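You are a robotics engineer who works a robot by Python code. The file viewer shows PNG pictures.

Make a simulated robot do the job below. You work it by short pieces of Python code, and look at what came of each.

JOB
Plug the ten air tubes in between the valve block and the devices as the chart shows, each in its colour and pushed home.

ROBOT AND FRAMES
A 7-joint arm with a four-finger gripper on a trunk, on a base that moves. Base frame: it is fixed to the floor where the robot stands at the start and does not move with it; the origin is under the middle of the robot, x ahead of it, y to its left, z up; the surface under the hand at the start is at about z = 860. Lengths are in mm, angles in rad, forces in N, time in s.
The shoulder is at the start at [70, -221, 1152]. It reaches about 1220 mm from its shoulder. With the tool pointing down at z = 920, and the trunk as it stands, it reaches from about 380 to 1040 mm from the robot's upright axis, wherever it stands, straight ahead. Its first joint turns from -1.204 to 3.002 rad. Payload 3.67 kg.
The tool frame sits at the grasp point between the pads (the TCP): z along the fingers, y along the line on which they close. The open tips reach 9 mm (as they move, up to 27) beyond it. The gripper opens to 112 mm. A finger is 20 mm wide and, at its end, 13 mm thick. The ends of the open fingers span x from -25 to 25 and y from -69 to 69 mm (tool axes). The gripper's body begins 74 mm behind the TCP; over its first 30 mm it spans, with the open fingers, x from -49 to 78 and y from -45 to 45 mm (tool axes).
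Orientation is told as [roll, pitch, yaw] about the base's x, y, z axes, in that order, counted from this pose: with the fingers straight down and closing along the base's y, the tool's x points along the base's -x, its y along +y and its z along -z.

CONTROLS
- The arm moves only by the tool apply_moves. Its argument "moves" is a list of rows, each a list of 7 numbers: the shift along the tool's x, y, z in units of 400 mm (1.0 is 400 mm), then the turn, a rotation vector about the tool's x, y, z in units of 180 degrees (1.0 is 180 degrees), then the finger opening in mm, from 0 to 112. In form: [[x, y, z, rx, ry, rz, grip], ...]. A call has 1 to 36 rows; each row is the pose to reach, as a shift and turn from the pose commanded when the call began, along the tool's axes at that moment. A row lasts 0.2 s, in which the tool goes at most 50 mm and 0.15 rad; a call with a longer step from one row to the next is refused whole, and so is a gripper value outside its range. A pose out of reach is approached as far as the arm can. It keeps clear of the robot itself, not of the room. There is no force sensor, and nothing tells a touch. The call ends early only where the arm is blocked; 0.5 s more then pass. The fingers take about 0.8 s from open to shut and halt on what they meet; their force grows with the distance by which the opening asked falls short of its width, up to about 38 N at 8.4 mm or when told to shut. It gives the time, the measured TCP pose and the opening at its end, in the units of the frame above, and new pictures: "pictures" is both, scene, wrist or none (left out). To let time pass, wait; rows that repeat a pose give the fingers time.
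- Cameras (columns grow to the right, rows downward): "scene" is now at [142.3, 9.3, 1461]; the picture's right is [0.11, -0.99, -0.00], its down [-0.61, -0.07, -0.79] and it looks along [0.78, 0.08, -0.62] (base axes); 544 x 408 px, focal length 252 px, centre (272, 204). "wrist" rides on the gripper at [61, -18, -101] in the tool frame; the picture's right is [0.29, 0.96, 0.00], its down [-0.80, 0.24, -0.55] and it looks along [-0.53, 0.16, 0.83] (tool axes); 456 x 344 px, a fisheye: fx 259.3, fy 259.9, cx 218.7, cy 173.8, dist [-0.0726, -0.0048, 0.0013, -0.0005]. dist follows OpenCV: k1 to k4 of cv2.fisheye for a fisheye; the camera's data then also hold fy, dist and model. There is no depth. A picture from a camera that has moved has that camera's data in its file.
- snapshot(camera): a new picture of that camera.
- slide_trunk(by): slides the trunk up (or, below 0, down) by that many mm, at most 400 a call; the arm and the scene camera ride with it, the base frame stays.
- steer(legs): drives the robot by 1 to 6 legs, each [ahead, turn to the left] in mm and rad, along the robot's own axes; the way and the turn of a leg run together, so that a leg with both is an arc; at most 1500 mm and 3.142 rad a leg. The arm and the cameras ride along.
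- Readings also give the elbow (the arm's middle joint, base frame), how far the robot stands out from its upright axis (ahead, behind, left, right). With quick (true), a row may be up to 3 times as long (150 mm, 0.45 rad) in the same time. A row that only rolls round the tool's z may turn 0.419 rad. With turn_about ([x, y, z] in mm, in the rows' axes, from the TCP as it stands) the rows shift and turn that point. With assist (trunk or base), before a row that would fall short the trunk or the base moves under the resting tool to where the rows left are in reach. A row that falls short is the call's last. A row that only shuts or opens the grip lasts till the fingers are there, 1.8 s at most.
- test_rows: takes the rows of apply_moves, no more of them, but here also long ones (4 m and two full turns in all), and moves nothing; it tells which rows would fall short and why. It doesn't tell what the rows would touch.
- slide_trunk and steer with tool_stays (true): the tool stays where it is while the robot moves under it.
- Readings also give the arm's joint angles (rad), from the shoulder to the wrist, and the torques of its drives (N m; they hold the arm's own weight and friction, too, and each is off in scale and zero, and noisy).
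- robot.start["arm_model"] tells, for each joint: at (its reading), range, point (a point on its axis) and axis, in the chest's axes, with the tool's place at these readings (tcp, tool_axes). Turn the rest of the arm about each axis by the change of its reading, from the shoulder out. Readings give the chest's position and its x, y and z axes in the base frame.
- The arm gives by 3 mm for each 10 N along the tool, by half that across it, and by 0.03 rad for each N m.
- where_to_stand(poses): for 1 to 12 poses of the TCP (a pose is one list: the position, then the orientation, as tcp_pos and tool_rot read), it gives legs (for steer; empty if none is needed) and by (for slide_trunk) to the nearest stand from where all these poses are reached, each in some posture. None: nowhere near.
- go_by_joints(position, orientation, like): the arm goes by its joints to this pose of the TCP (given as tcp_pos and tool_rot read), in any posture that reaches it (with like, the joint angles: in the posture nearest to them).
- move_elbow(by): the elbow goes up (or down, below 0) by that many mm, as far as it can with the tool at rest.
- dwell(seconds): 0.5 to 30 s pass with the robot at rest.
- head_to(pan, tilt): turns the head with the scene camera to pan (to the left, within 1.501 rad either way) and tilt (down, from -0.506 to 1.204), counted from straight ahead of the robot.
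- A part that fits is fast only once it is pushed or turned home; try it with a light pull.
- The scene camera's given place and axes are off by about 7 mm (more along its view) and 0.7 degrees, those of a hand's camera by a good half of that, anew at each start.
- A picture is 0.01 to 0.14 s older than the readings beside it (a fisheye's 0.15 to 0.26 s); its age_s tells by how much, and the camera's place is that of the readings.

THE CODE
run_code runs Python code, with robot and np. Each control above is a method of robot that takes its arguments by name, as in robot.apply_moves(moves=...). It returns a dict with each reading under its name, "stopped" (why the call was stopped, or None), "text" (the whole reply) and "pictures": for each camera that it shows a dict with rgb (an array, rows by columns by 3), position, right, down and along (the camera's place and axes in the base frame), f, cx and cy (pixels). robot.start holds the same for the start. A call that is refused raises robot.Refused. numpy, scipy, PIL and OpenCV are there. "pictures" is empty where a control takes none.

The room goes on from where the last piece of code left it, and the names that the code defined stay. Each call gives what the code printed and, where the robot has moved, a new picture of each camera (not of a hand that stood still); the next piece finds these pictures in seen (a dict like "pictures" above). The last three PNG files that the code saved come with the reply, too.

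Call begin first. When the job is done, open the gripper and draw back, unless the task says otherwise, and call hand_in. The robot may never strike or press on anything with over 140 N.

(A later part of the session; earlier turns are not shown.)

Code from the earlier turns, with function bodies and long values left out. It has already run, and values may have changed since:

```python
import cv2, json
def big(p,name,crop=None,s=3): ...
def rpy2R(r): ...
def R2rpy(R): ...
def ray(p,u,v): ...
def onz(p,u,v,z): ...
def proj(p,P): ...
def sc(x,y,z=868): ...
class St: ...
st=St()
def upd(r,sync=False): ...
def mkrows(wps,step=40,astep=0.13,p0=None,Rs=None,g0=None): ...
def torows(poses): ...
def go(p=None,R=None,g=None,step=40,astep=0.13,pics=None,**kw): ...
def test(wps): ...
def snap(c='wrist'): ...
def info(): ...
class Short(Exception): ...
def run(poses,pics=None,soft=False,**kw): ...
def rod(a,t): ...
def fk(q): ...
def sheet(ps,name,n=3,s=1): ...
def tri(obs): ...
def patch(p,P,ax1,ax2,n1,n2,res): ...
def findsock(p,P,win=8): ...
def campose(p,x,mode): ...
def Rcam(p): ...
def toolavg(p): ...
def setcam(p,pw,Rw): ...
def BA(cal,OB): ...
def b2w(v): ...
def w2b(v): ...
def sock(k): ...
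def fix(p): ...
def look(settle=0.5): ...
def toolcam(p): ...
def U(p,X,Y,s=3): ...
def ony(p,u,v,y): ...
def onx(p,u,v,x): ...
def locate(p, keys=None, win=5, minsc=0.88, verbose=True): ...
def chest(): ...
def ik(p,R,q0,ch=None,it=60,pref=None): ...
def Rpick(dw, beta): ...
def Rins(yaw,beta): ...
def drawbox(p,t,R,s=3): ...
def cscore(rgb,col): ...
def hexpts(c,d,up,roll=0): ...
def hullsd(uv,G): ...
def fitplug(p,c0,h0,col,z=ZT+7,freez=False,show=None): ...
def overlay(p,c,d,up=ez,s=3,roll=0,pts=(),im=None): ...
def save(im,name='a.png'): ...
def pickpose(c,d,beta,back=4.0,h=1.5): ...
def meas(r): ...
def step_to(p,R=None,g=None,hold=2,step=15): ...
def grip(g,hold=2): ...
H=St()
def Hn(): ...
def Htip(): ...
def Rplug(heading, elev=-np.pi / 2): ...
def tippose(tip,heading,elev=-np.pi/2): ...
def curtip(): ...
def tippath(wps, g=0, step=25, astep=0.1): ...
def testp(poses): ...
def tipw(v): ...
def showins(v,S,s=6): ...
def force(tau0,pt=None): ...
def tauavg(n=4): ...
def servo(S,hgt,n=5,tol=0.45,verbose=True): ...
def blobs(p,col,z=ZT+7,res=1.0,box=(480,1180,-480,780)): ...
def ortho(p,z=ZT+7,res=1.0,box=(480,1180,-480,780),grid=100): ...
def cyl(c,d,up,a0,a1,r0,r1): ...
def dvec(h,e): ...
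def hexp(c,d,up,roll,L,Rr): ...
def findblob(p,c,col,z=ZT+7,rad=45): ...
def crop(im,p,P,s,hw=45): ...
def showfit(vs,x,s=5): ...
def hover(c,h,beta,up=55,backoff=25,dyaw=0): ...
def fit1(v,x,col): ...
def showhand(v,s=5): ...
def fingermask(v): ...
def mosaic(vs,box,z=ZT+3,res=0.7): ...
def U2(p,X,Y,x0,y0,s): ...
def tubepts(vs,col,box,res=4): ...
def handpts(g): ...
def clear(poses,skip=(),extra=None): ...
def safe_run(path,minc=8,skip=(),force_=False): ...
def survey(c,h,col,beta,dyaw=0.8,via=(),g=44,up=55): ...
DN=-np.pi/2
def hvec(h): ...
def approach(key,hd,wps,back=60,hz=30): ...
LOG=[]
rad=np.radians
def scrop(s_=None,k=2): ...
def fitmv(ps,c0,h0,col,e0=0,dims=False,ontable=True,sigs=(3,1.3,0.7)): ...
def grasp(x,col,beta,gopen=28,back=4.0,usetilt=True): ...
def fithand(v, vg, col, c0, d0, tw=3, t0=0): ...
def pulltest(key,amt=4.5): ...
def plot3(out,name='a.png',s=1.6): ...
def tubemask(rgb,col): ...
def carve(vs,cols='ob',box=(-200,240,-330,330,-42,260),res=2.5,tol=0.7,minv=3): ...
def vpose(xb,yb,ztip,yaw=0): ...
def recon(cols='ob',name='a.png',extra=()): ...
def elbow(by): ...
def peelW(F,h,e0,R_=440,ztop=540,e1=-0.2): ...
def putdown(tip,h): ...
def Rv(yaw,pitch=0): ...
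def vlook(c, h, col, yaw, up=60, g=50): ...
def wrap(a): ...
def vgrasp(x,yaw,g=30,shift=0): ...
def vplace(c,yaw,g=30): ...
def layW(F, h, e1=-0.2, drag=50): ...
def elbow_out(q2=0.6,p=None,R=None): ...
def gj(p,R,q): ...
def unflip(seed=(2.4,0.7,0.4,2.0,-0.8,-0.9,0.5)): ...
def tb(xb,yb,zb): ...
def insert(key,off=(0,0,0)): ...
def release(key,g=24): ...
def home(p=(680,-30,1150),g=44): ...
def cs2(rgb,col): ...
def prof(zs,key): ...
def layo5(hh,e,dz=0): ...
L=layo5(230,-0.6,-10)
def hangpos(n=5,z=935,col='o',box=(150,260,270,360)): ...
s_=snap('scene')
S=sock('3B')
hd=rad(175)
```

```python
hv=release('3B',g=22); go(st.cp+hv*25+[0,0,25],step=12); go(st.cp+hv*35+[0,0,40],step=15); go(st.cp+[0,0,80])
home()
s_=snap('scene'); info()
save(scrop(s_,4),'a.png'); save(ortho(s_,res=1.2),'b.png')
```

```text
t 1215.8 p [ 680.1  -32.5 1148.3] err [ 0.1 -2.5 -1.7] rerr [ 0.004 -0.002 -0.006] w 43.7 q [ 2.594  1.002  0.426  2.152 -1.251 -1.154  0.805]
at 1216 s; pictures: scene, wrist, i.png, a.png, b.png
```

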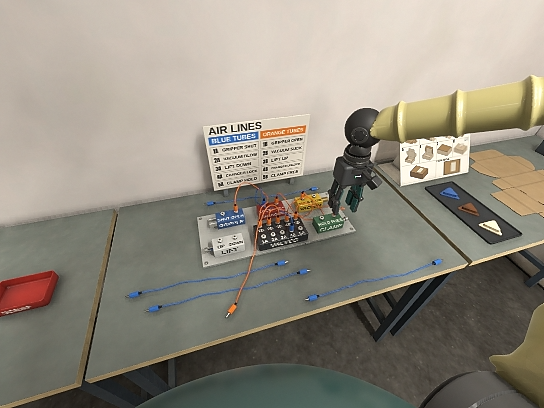

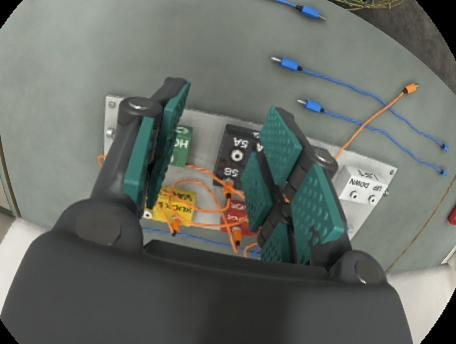

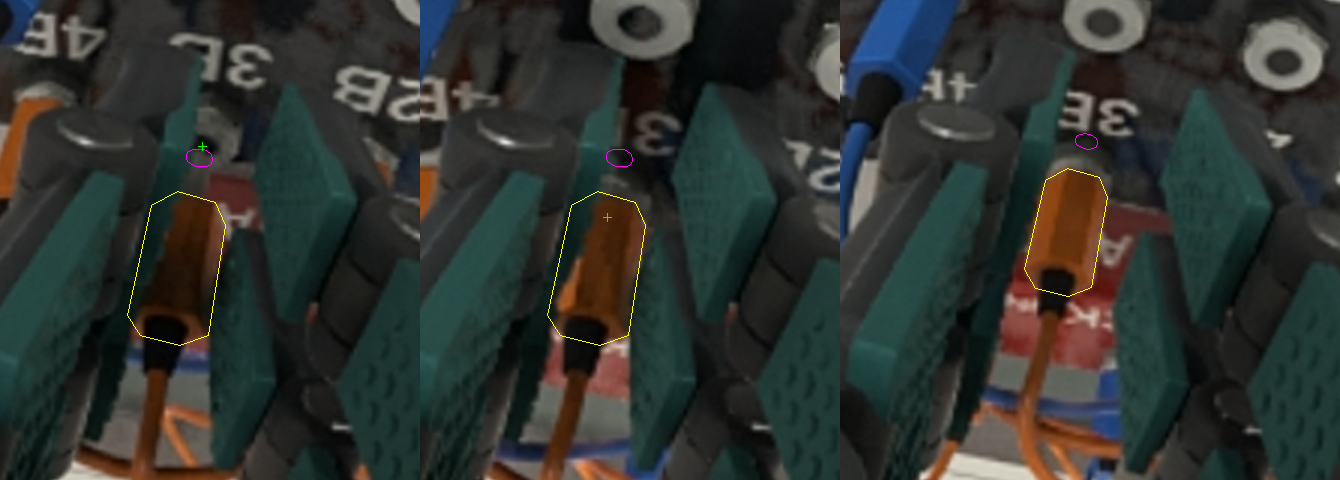

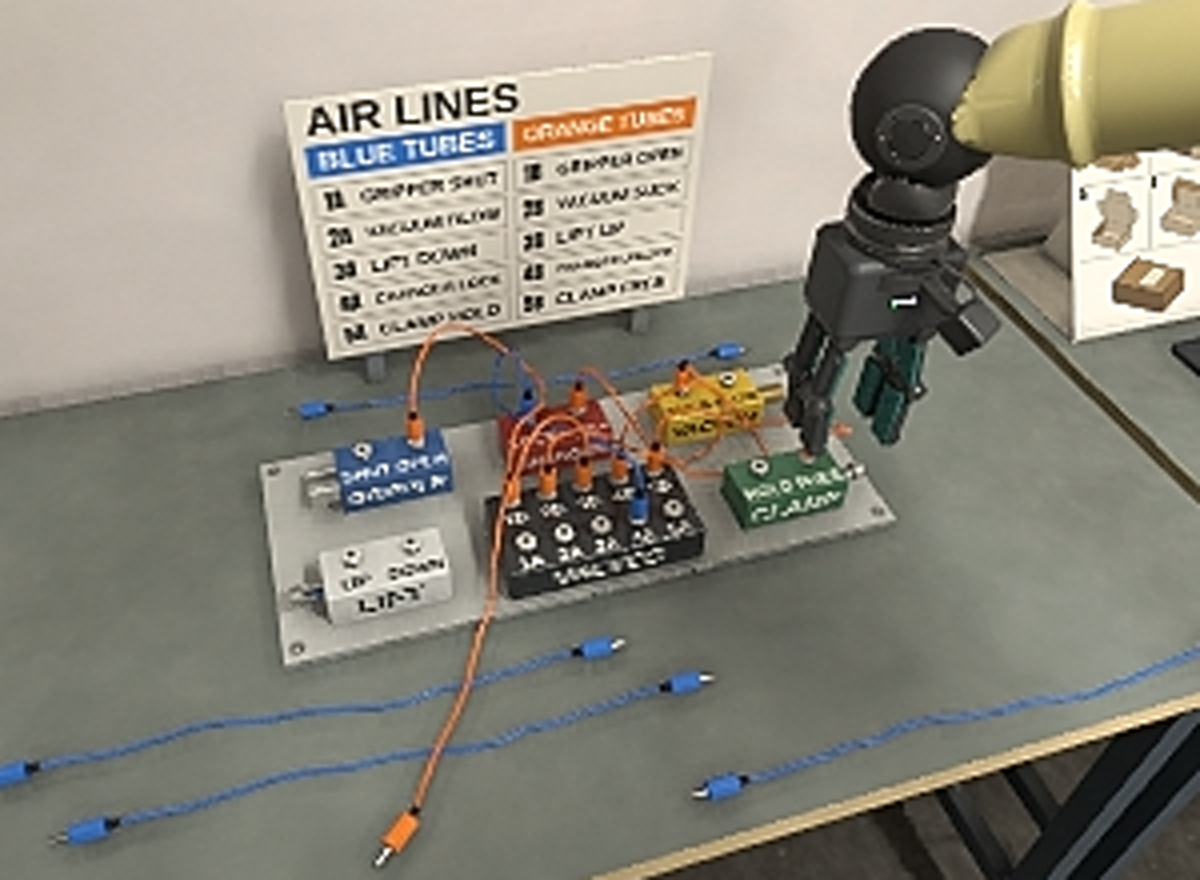

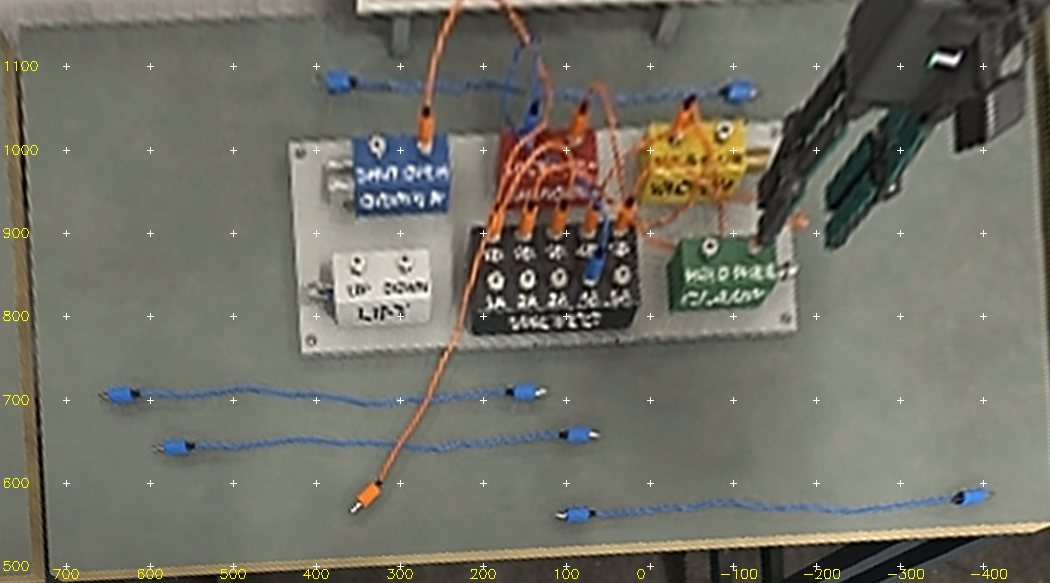

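```python
beta=rad(28)
d,_=dvec(rad(138),0); p,R=pickpose(np.array([575,325,867.]),d,beta)
print(testp(mkrows([(p+[0,0,150],R,30),(p,R,30)])),clear([(p,R,30)]))
x=survey((575,325),rad(138),'o',beta,dyaw=-0.6)
info()
```

```text
every row is in reach {'table': 1.5}
blob [575.399 324.368 867.   ]
fit [575.931 323.926 867.022   2.391   0.     -0.052] 0.123
grasp clearance {'table': 1.5} every row is in reach
t 1221.6 p [605.1 293.  950.6] err [ 1.9  0.  -0.4] rerr [ 0.003  0.    -0.008] w 43.7 q [ 1.564  0.719  1.044  1.876 -0.487 -1.052  1.239]
at 1222 s; pictures: scene, wrist, a.png
```

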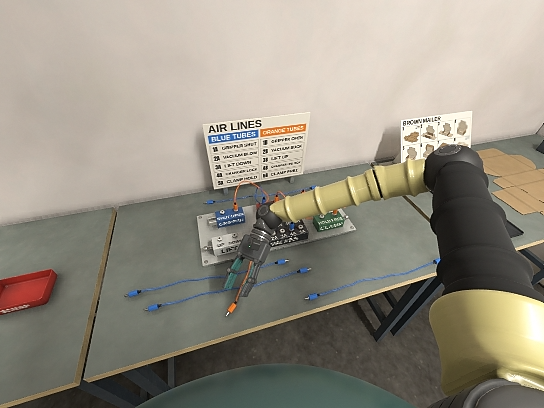

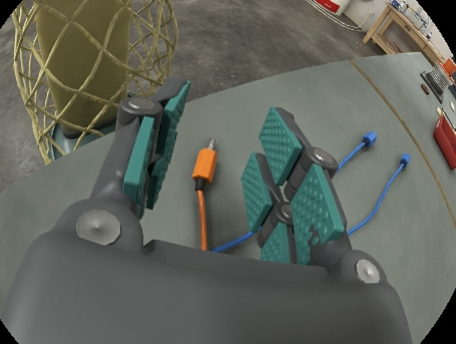

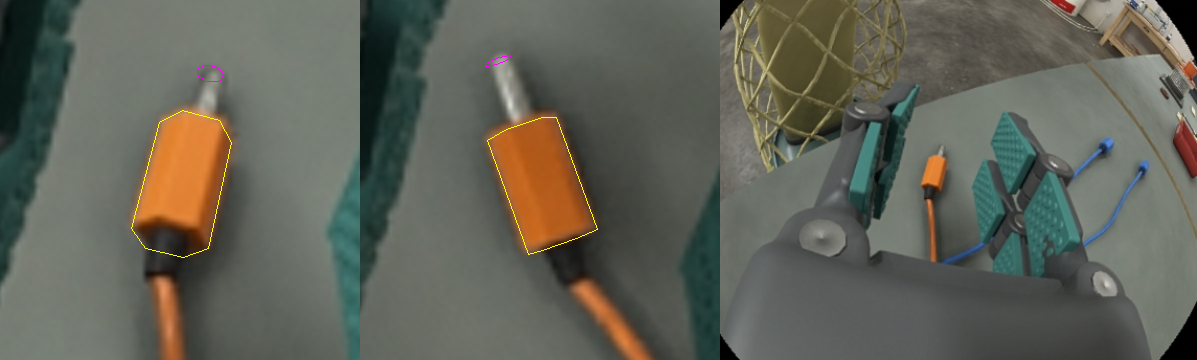

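```python
v=grasp(x,'o',beta,gopen=28,back=4.0,usetilt=True); info(); print(H.c,H.d,np.degrees(H.h), st.r['elbow'])
```

```text
clearance {}
fit [577.15  324.315 867.38    2.38    0.001  -0.051] 0.134 off [ 2.944  0.439 -1.722]
fit [576.461 322.726 868.435   2.367   0.001  -0.026] 0.154 err [-0.494 -0.992  0.155] free tilt 0.067 F [-0.1  0.9 -0.3]
in hand [-17.357  -0.489  26.654] [0.47  0.01  0.883]
width 16.2
t 1228.2 p [586.6 313.8 921.2] err [ 1.3  0.6 -0.8] rerr [-0.002  0.003 -0.004] w 16.2 q [ 1.517  0.702  1.033  1.895 -0.501 -0.944  1.255]
[-17.357  -0.3    26.654] [0.47  0.    0.883] 135.63342727624732 [578.2, -205.9, 1271.3]
at 1228 s; pictures: scene, wrist, g.png
```

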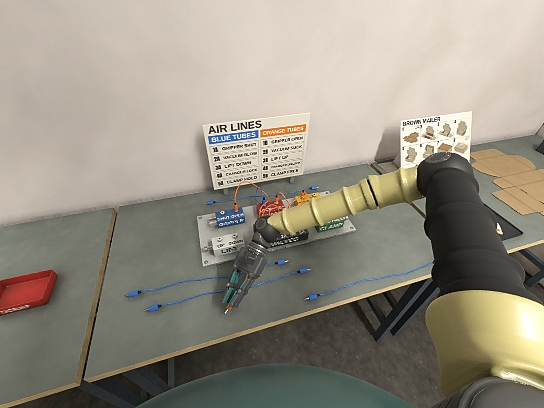

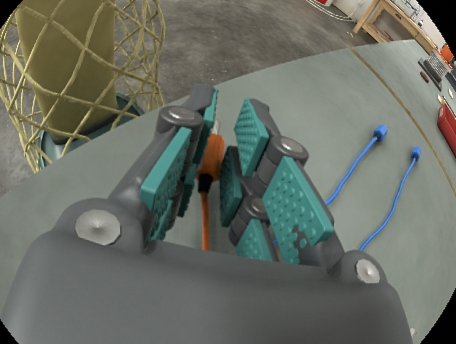

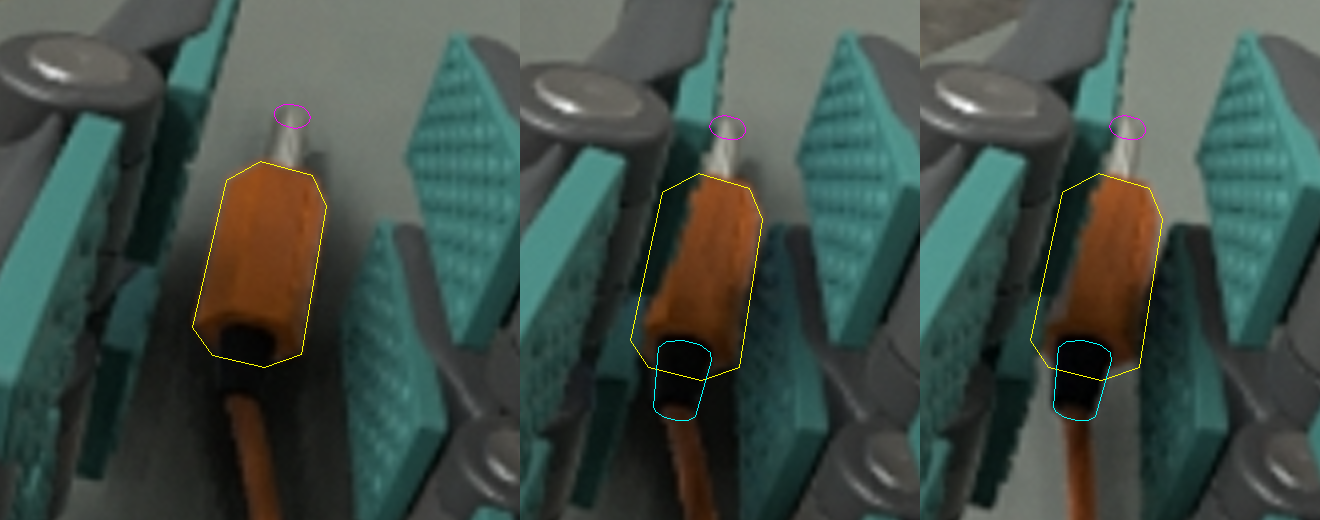

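```python
ims=[]
for (v0,vg,xx) in LOG[-4:]:
    c=vg['rgb'][120:200,180:240]; c=cv2.resize(c,None,fx=6,fy=6,interpolation=cv2.INTER_CUBIC).copy()
    for yy in range(0,480,60): cv2.line(c,(0,yy),(360,yy),(255,255,255),1)
    ims.append(c); print(v0['R'].T@(xx[:3]-v0['t']), xx[:6])
save(np.hstack(ims),'a.png')
```

```text
[-18.092   0.875  26.889] [ 656.777 -344.924  867.138    3.142    0.001   -0.026]
[-18.334   0.8    27.43 ] [ 731.348 -182.704  866.987   -1.653    0.001    0.066]
[-18.254  -0.859  27.841] [1015.094  510.932  867.062    1.628    0.001   -0.016]
[-17.357  -0.489  26.654] [576.461 322.726 868.435   2.367   0.001  -0.026]
at 1228 s; pictures: a.png
```

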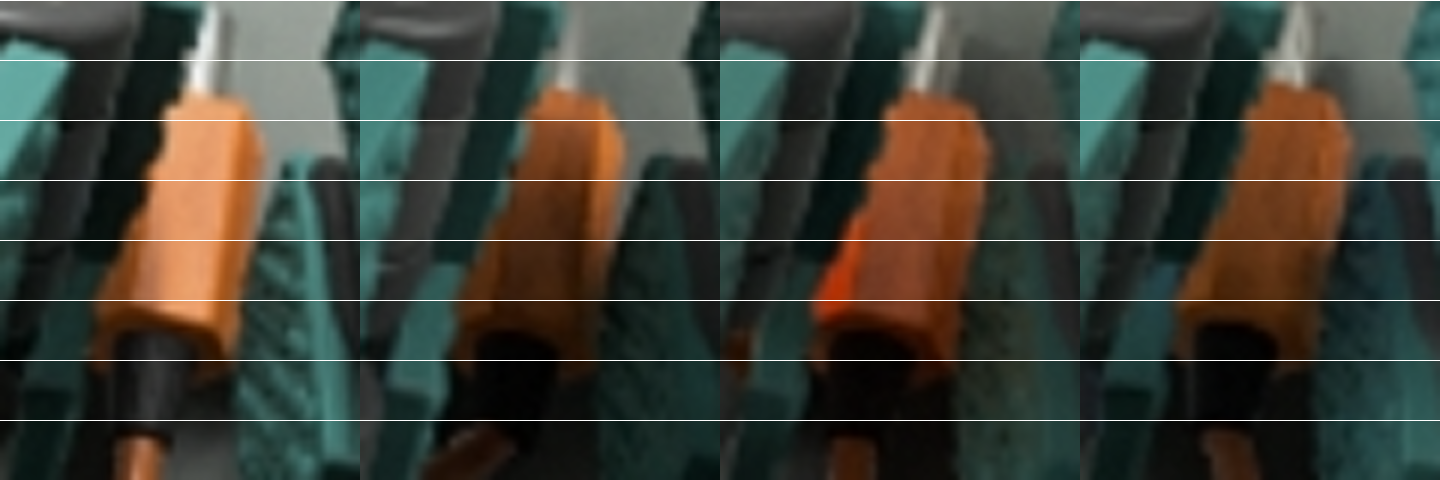

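```python
H.c=np.array([-18.0,-0.3,27.75])
h=H.h; hd=rad(150)
W=[(curtip(),h,0),((585,365,960),h,-0.25),((650,415,1020),h,-0.7),((760,465,1020),h,-1.2),((870,470,985),h,DN),((905,440,965),h,DN),((870,390,955),rad(145),DN)]
safe_run(tippath(W,step=18))
v=look(); s_=snap('scene'); info()
save(np.hstack([scrop(s_,3),cv2.resize(v['rgb'],(875,660))]),'a.png')
```

```text
t 1236.3 p [850.8 406.3 998.6] err [ 4.3 -0.5 -1.4] rerr [-0.004  0.001 -0.01 ] w 16.2 q [ 2.126 -0.127  0.616  1.686 -1.435 -0.876  2.225]
at 1236 s; pictures: scene, wrist, a.png
```

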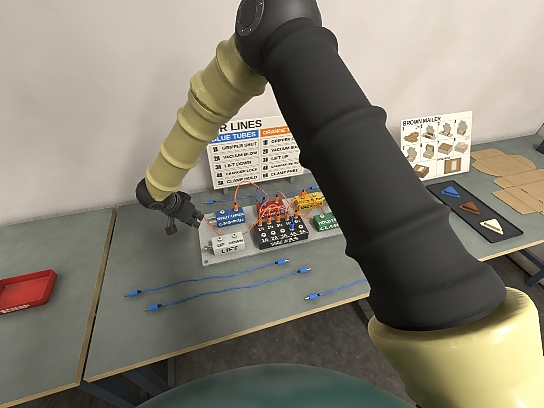

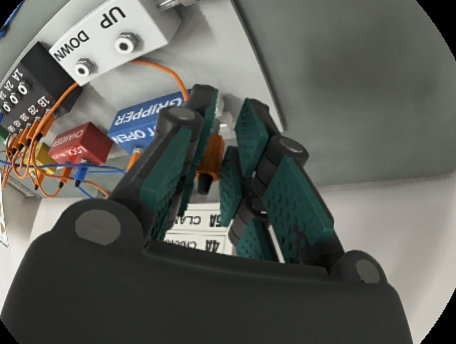

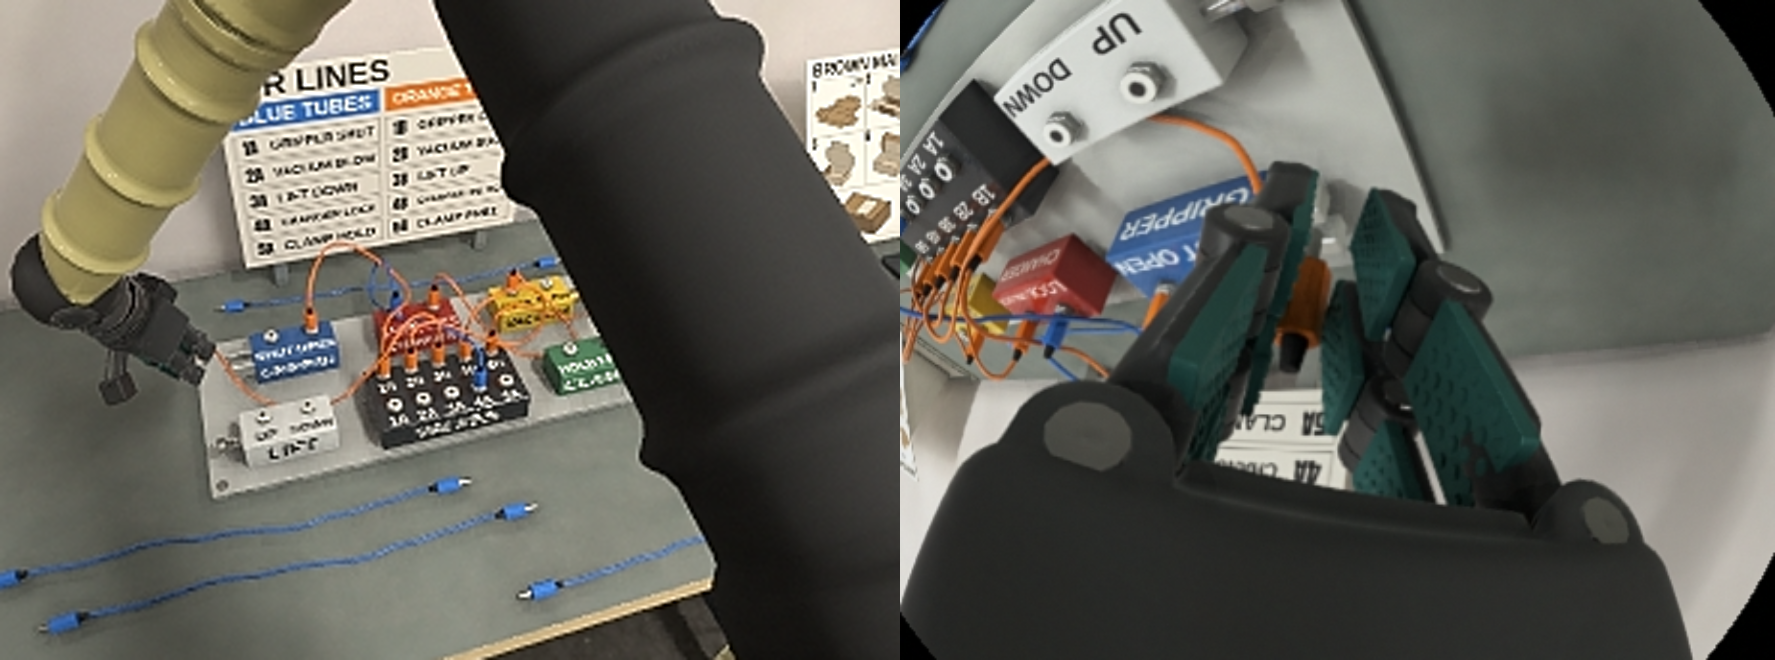

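```python
hd=rad(160); S=sock('UP')
v=approach('UP',hd,[(curtip(),rad(145),DN),((835,352,950),rad(155),DN)],back=0,hz=28)
```

```text
locate ['1A', '2A', '3A', 'DOWN'] dx [-0.4 -0.1  0.1] [ 0.  0. -0.] px 0.02
t 1238.8 p [790.5 344.3 973.3] err [ 3.4  1.6 -1.8] rerr [-0.004 -0.    -0.01 ] w 16.2 q [ 2.183 -0.061  0.536  1.958 -1.784 -0.71   2.344]
tip-sock [ 2.206  1.318 10.823]
home clearance {'lift': 3.6, 'pDOWN': 29.8, 'plate': 39.6} open {'lift': 5.0, 'pDOWN': 27.0, 'plate': 39.6}
at 1239 s; pictures: scene, wrist, a.png
```

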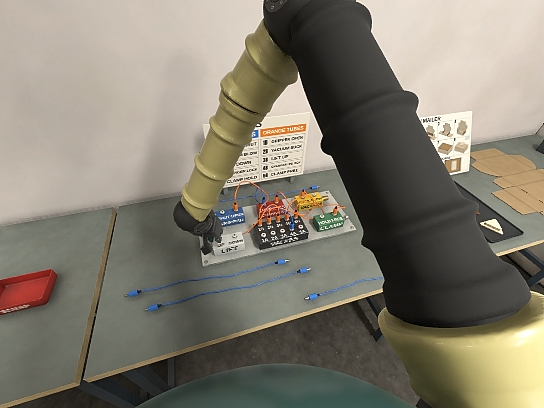

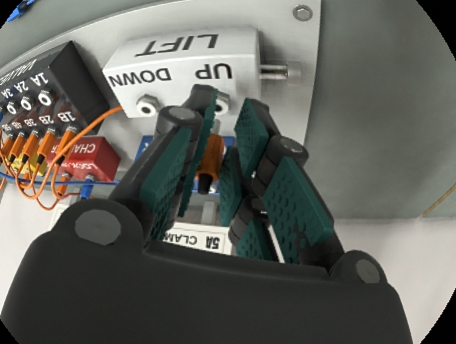

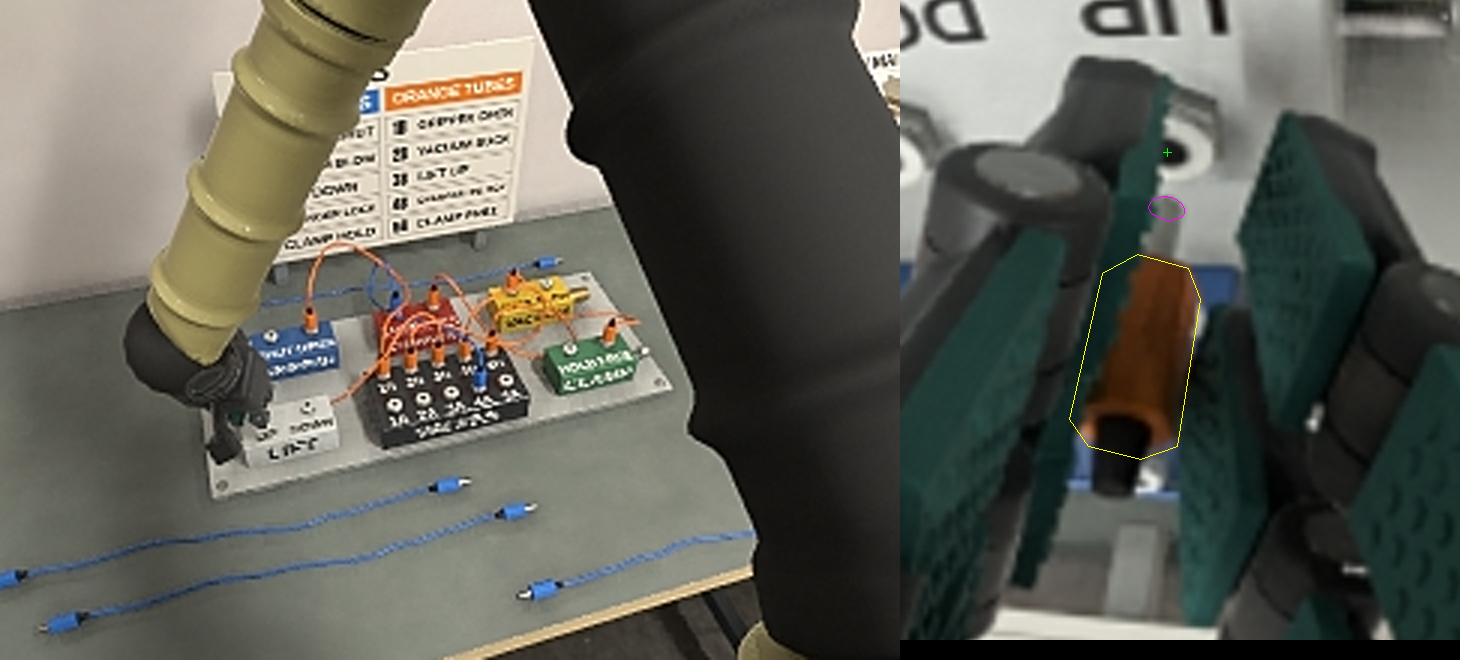

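```python
ok=insert('UP'); info()
```

```text
servo 5 [0.  0.  0.1]
-0.0/-2N -1.9/-1N -3.1/-2N -5.2/3N -9.3/1N -10.2/6N -14.4/7N -15.6/11N -15.6/15N | tip [  0.6   0.  -15.6] w 16.2 n 3
pull: tip [  0.3  -0.  -14.6] F [ 1.5  2.7 -9.6]
NOT OK
t 1254.7 p [788.6 341.5 948.2] err [ 3.5 -1.6  0.3] rerr [ 0.    -0.004 -0.003] w 16.2 q [ 2.145 -0.073  0.515  1.951 -1.847 -0.702  2.402]
at 1255 s; pictures: scene, wrist, i.png
```

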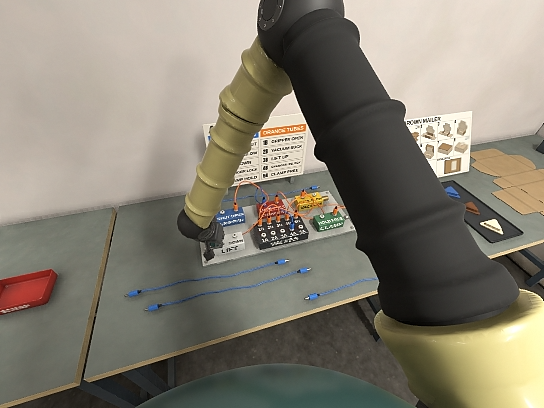

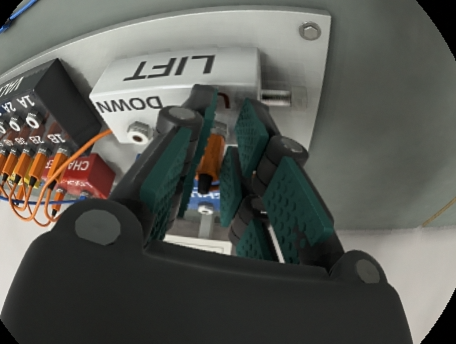

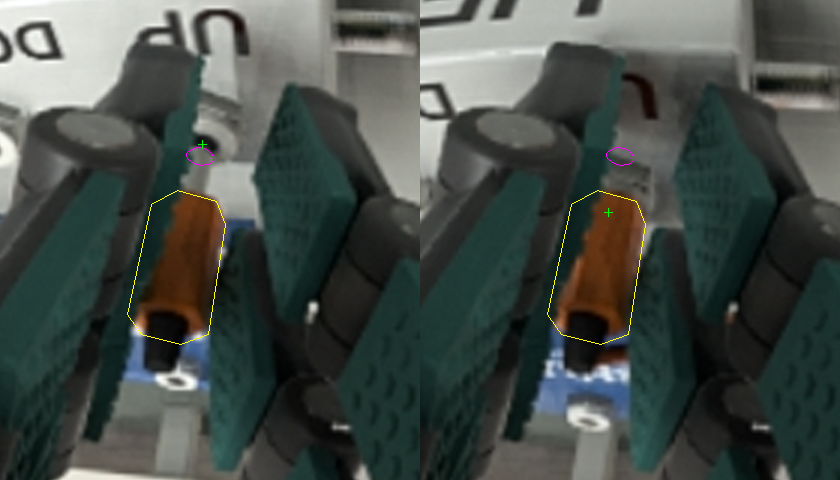

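```python
def pulltest(key,amt=3.0):
    S=sock(key)
    v=locate(step_to(H.P0+[0,0,H.depth+amt-H.z0],hold=3),verbose=False); e=tipw(v)-S
    print('pull: tip',e.round(1),'F',force(H.tau0).round(1)); ok=e[2]<H.depth+0.8
    prof((round(H.depth-4,1),round(H.depth-9,1),round(H.depth-1,1)),key); return ok
v=prof((-19,-23,-26),'UP'); H.depth=(tipw(v)-S)[2]; print(H.depth)
step_to(H.P0+[0,0,H.depth-H.z0],hold=1); print(pulltest('UP'))
```

```text
-19:-14.6/7N -23:-15.6/10N -26:-15.7/18N
-15.708613285570664
pull: tip [ -0.    0.3 -15.3] F [  0.3   0.3 -12.4]
-19.7:-15.0/3N -24.7:-15.7/14N -16.7:-15.9/-0N
True
at 1262 s; pictures: scene, wrist
```

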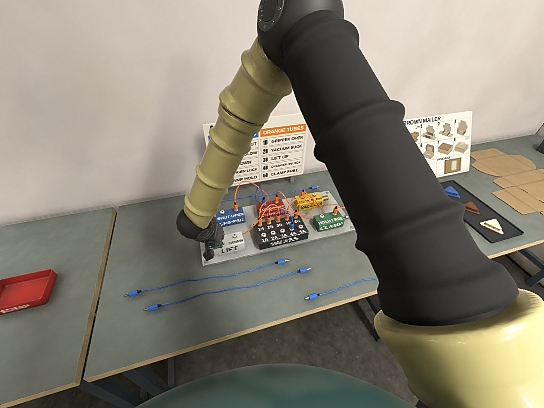

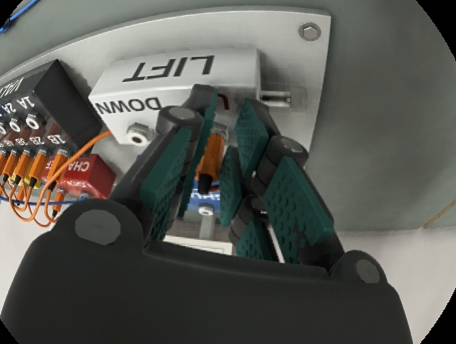

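```python
hv=release('UP'); go(st.cp+hv*50+[0,0,20],step=15); go(st.cp+hv*20+[0,0,100])
home()
s_=snap('scene'); info()
save(scrop(s_,4),'a.png'); save(ortho(s_,res=1.2),'b.png')
```

```text
t 1270.4 p [ 680.1  -33.4 1150.8] err [ 0.1 -3.4  0.8] rerr [-0.005 -0.002 -0.003] w 43.7 q [ 2.681  0.885  0.297  2.147 -1.157 -1.054  0.745]
at 1270 s; pictures: scene, wrist, i.png, a.png, b.png
```

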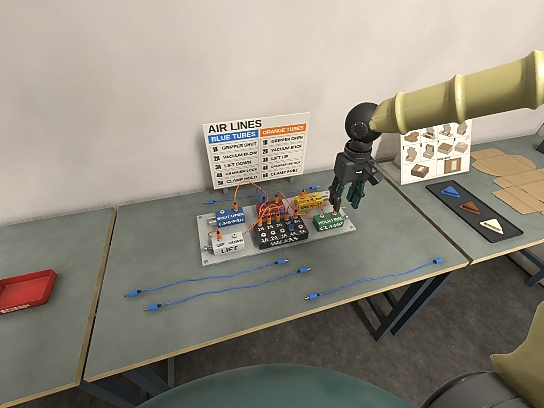

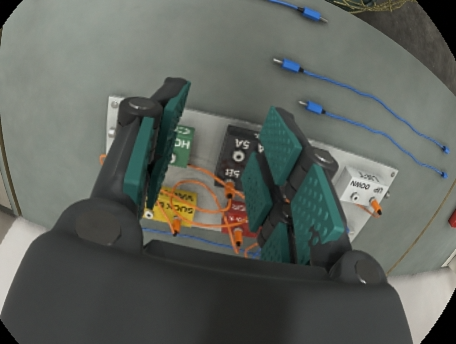

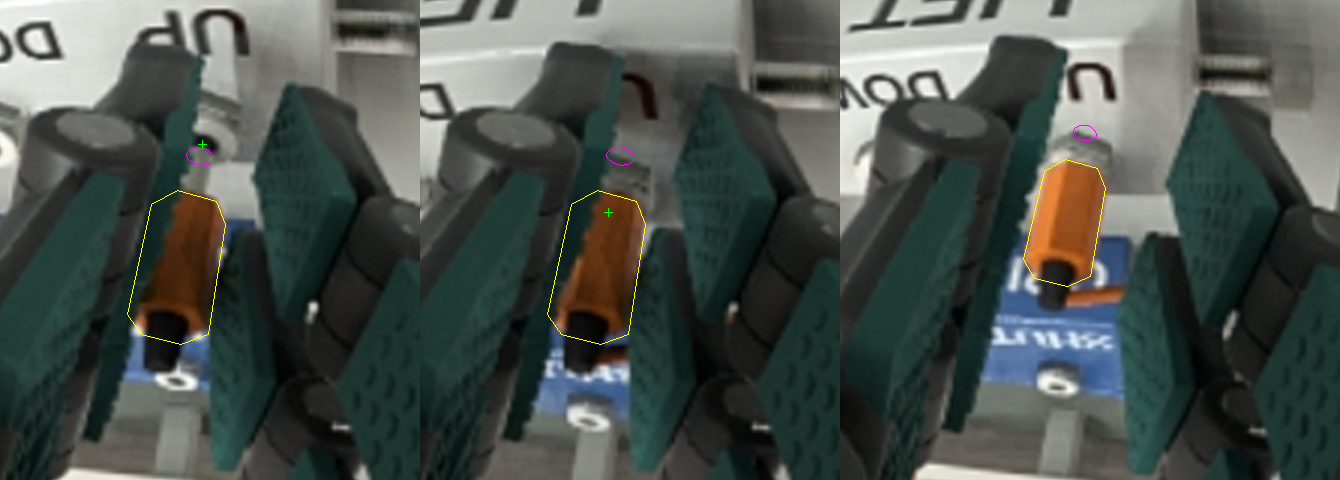

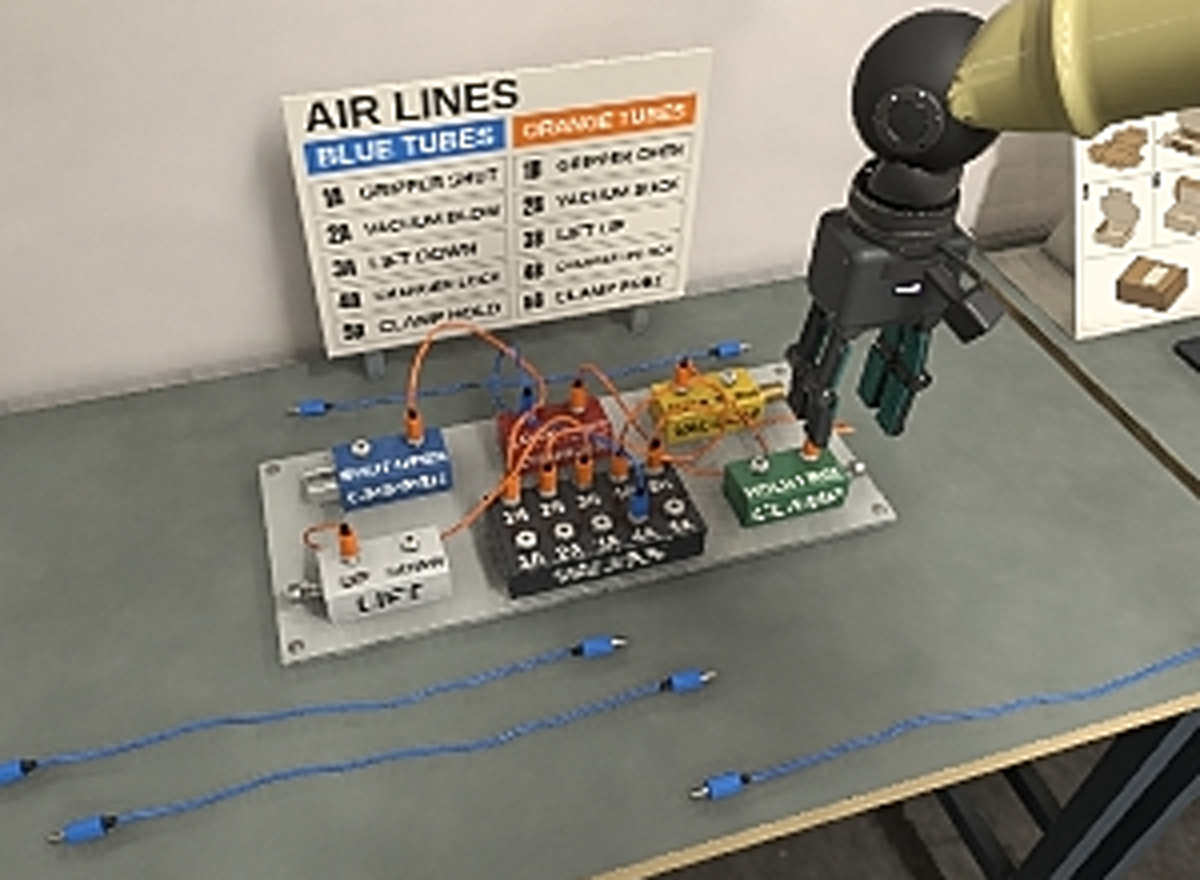

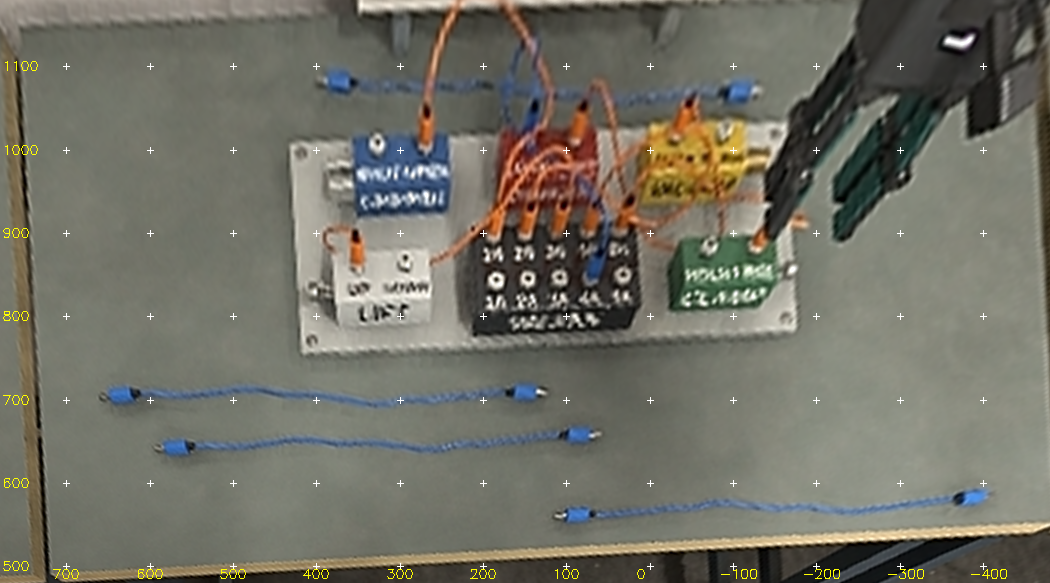

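```python
beta=rad(27.5)
x=survey((553,75),rad(90),'b',beta,dyaw=0.6)
info()
```

```text
blob [553.759  73.361 867.   ]
fit [553.771  71.708 866.973   1.627   0.     -0.012] 0.083
grasp clearance {'table': 1.5} every row is in reach
t 1276.7 p [549.4  30.3 954.2] err [-0.2 -0.5  3.3] rerr [-0.003  0.004 -0.005] w 43.7 q [ 2.225  1.424  0.26   2.145 -0.4   -0.726  1.203]
at 1277 s; pictures: scene, wrist, a.png
```

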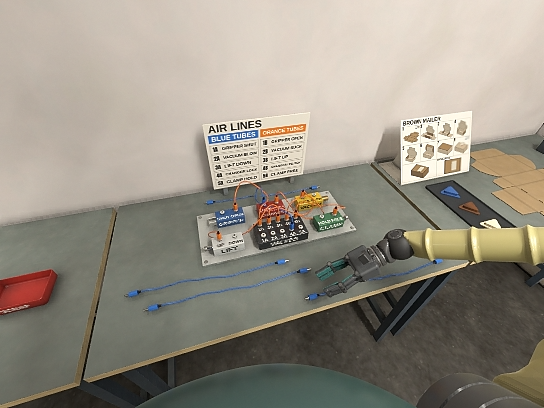

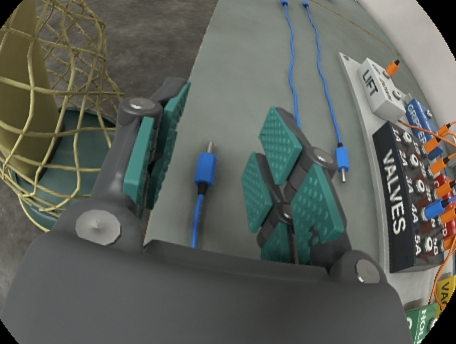

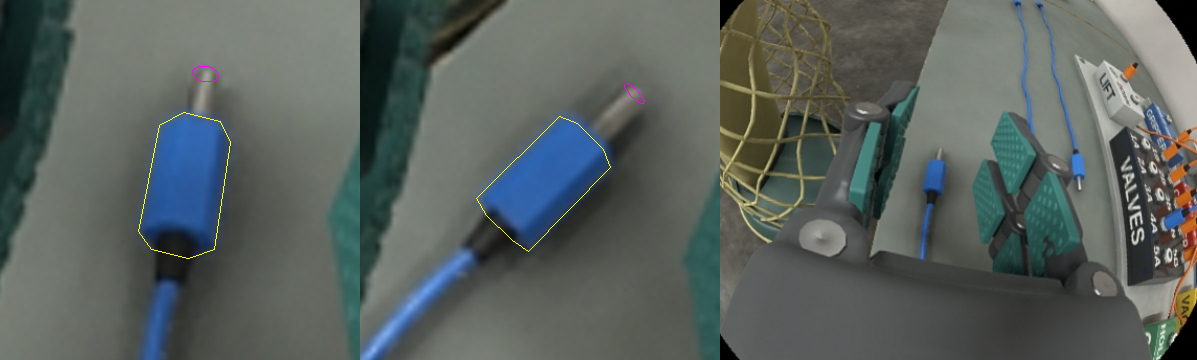

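```python
print(st.r['elbow'])
v=grasp(x,'b',beta,gopen=28,back=4.0,usetilt=True); info(); print(H.c,H.d,np.degrees(H.h), st.r['elbow'])
h=H.h
safe_run(tippath([(curtip(),h,0),((575,115,960),rad(105),-0.3),((630,140,1030),rad(130),-0.8)],step=18))
v=look(); s_=snap('scene')
save(cv2.resize(s_['rgb'],None,fx=2,fy=2,interpolation=cv2.INTER_CUBIC),'a.png')
```

```text
[254.6, -411.6, 1337.5]
clearance {}
fit [554.535  71.298 866.95    1.625   0.      0.008] 0.079 off [1.627 1.524 0.39 ]
fit [553.173  70.947 867.167   1.618   0.001  -0.034] 0.086 err [-0.071 -0.739 -0.758] free tilt 0.043 F [ 0.8  0.3 -0.8]
in hand [-17.277  -1.302  27.566] [0.464 0.003 0.886]
width 15.9
t 1285.1 p [555.8  54.  919.7] err [ 1.4 -0.4  0.5] rerr [-0.002  0.001 -0.002] w 15.9 q [ 2.049  1.306  0.346  2.128 -0.232 -0.642  1.03 ]
[-17.277  -0.3    27.566] [0.464 0.    0.886] 92.71767844302295 [310.7, -397.0, 1340.1]
at 1289 s; pictures: scene, wrist, g.png, a.png
```

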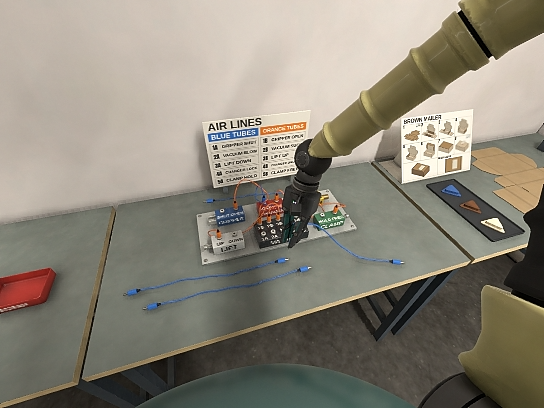

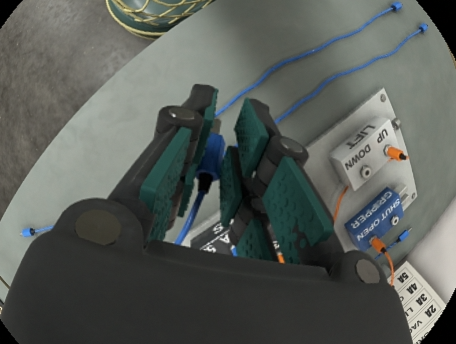

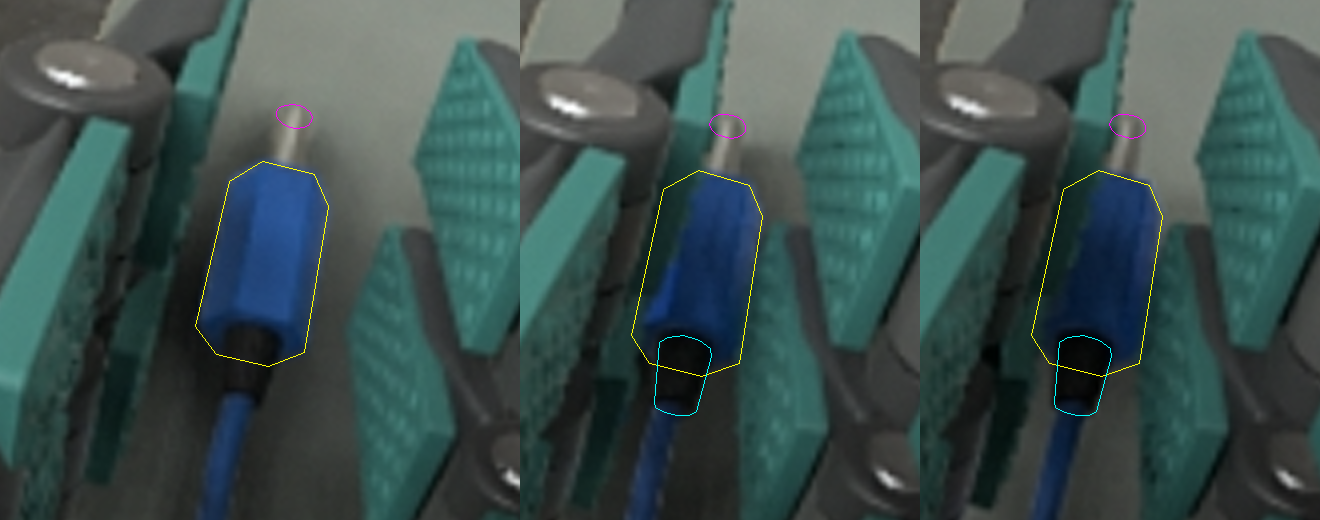

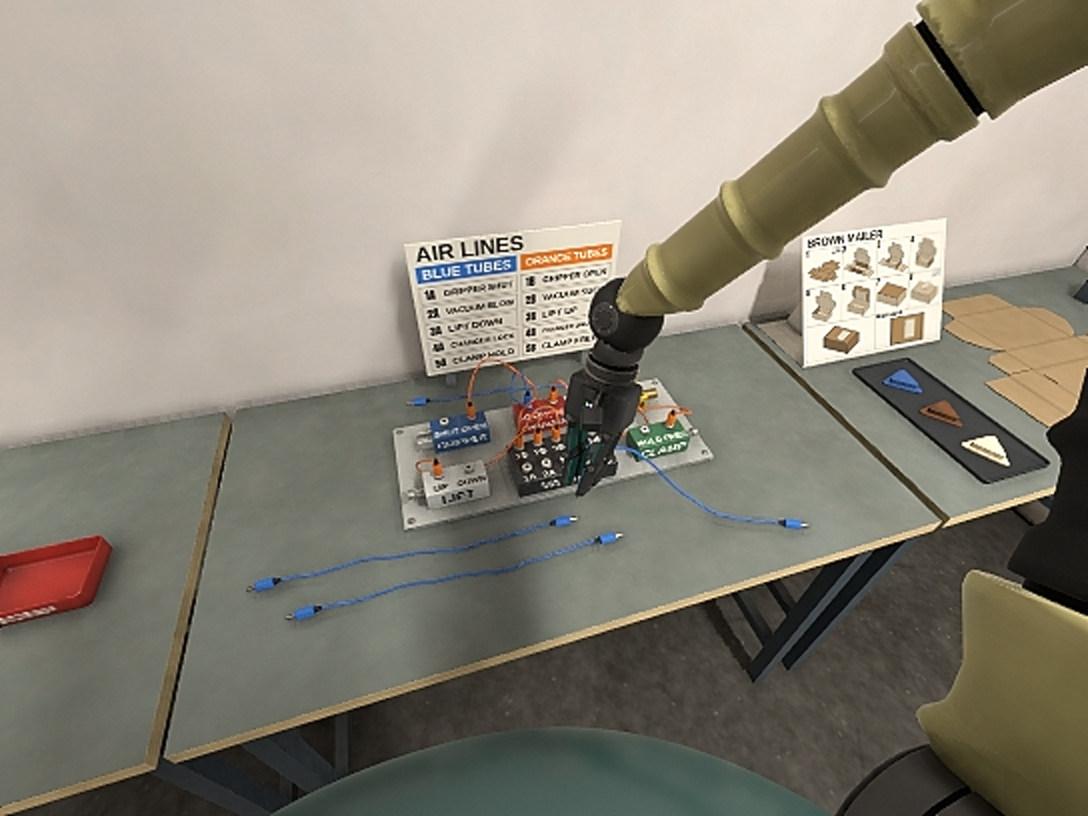

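```python
hd=rad(175); S=sock('2A')
v=approach('2A',hd,[(curtip(),rad(130),-0.8),((690,150,1005),rad(160),-1.3),(S+hvec(hd)*70+[0,0,55],hd,DN)],back=35,hz=32)
```

```text
locate ['3A', '5A', 'DOWN', 'HOLD'] dx [-0.6  0.2 -1.6] [ 0.  0. -0.] px 0.01
t 1294.8 p [768.9 143.8 979.1] err [0.5 0.7 3.6] rerr [-0.002 -0.    -0.006] w 15.9 q [ 2.349 -0.148  0.017  2.183  0.077  0.311  0.166]
tip-sock [ 0.443  0.969 13.024]
home clearance {'valves': 6.9, 'p1A': 10.7, 'p3A': 15.8, 'p2B': 38.6} open {'valves': 6.4, 'p1A': 8.7, 'p3A': 13.8, 'p1B': 37.2}
at 1295 s; pictures: scene, wrist, a.png
```

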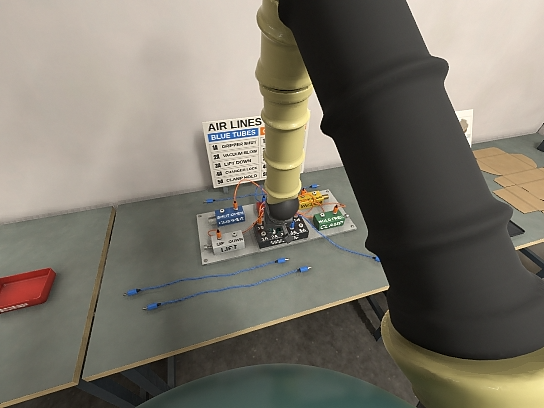

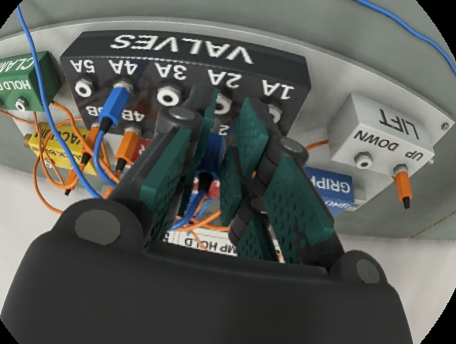

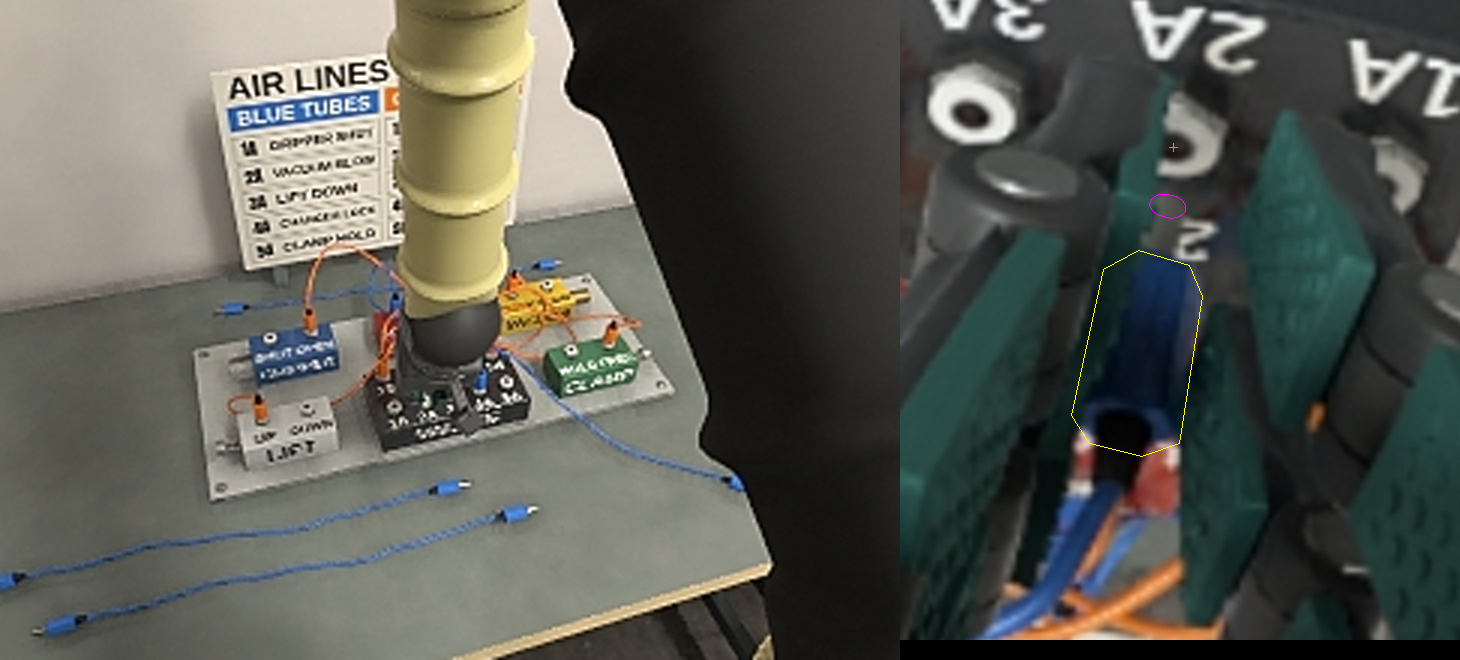

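```python
ok=insert('2A'); info()
```

```text
servo 3 [ 0.5 -0.2 -0. ]
0.3/-1N -1.7/1N -4.0/-0N -5.4/1N -9.2/-0N -10.9/8N -15.6/8N -15.7/14N -16.0/20N | tip [  0.9  -0.3 -16. ] w 15.9 n 3
pull: tip [  0.   -0.2 -16.2] F [ 2.7  5.6 -8.2]
-20.0:-16.2/8N -25.0:-16.4/18N -17.0:-16.4/3N
OK
t 1312.6 p [768.8 143.4 947.2] err [1.1 0.9 1.7] rerr [-0.001 -0.006 -0.003] w 15.9 q [ 2.286 -0.143  0.012  2.168  0.077  0.365  0.162]
at 1313 s; pictures: scene, wrist, i.png
```

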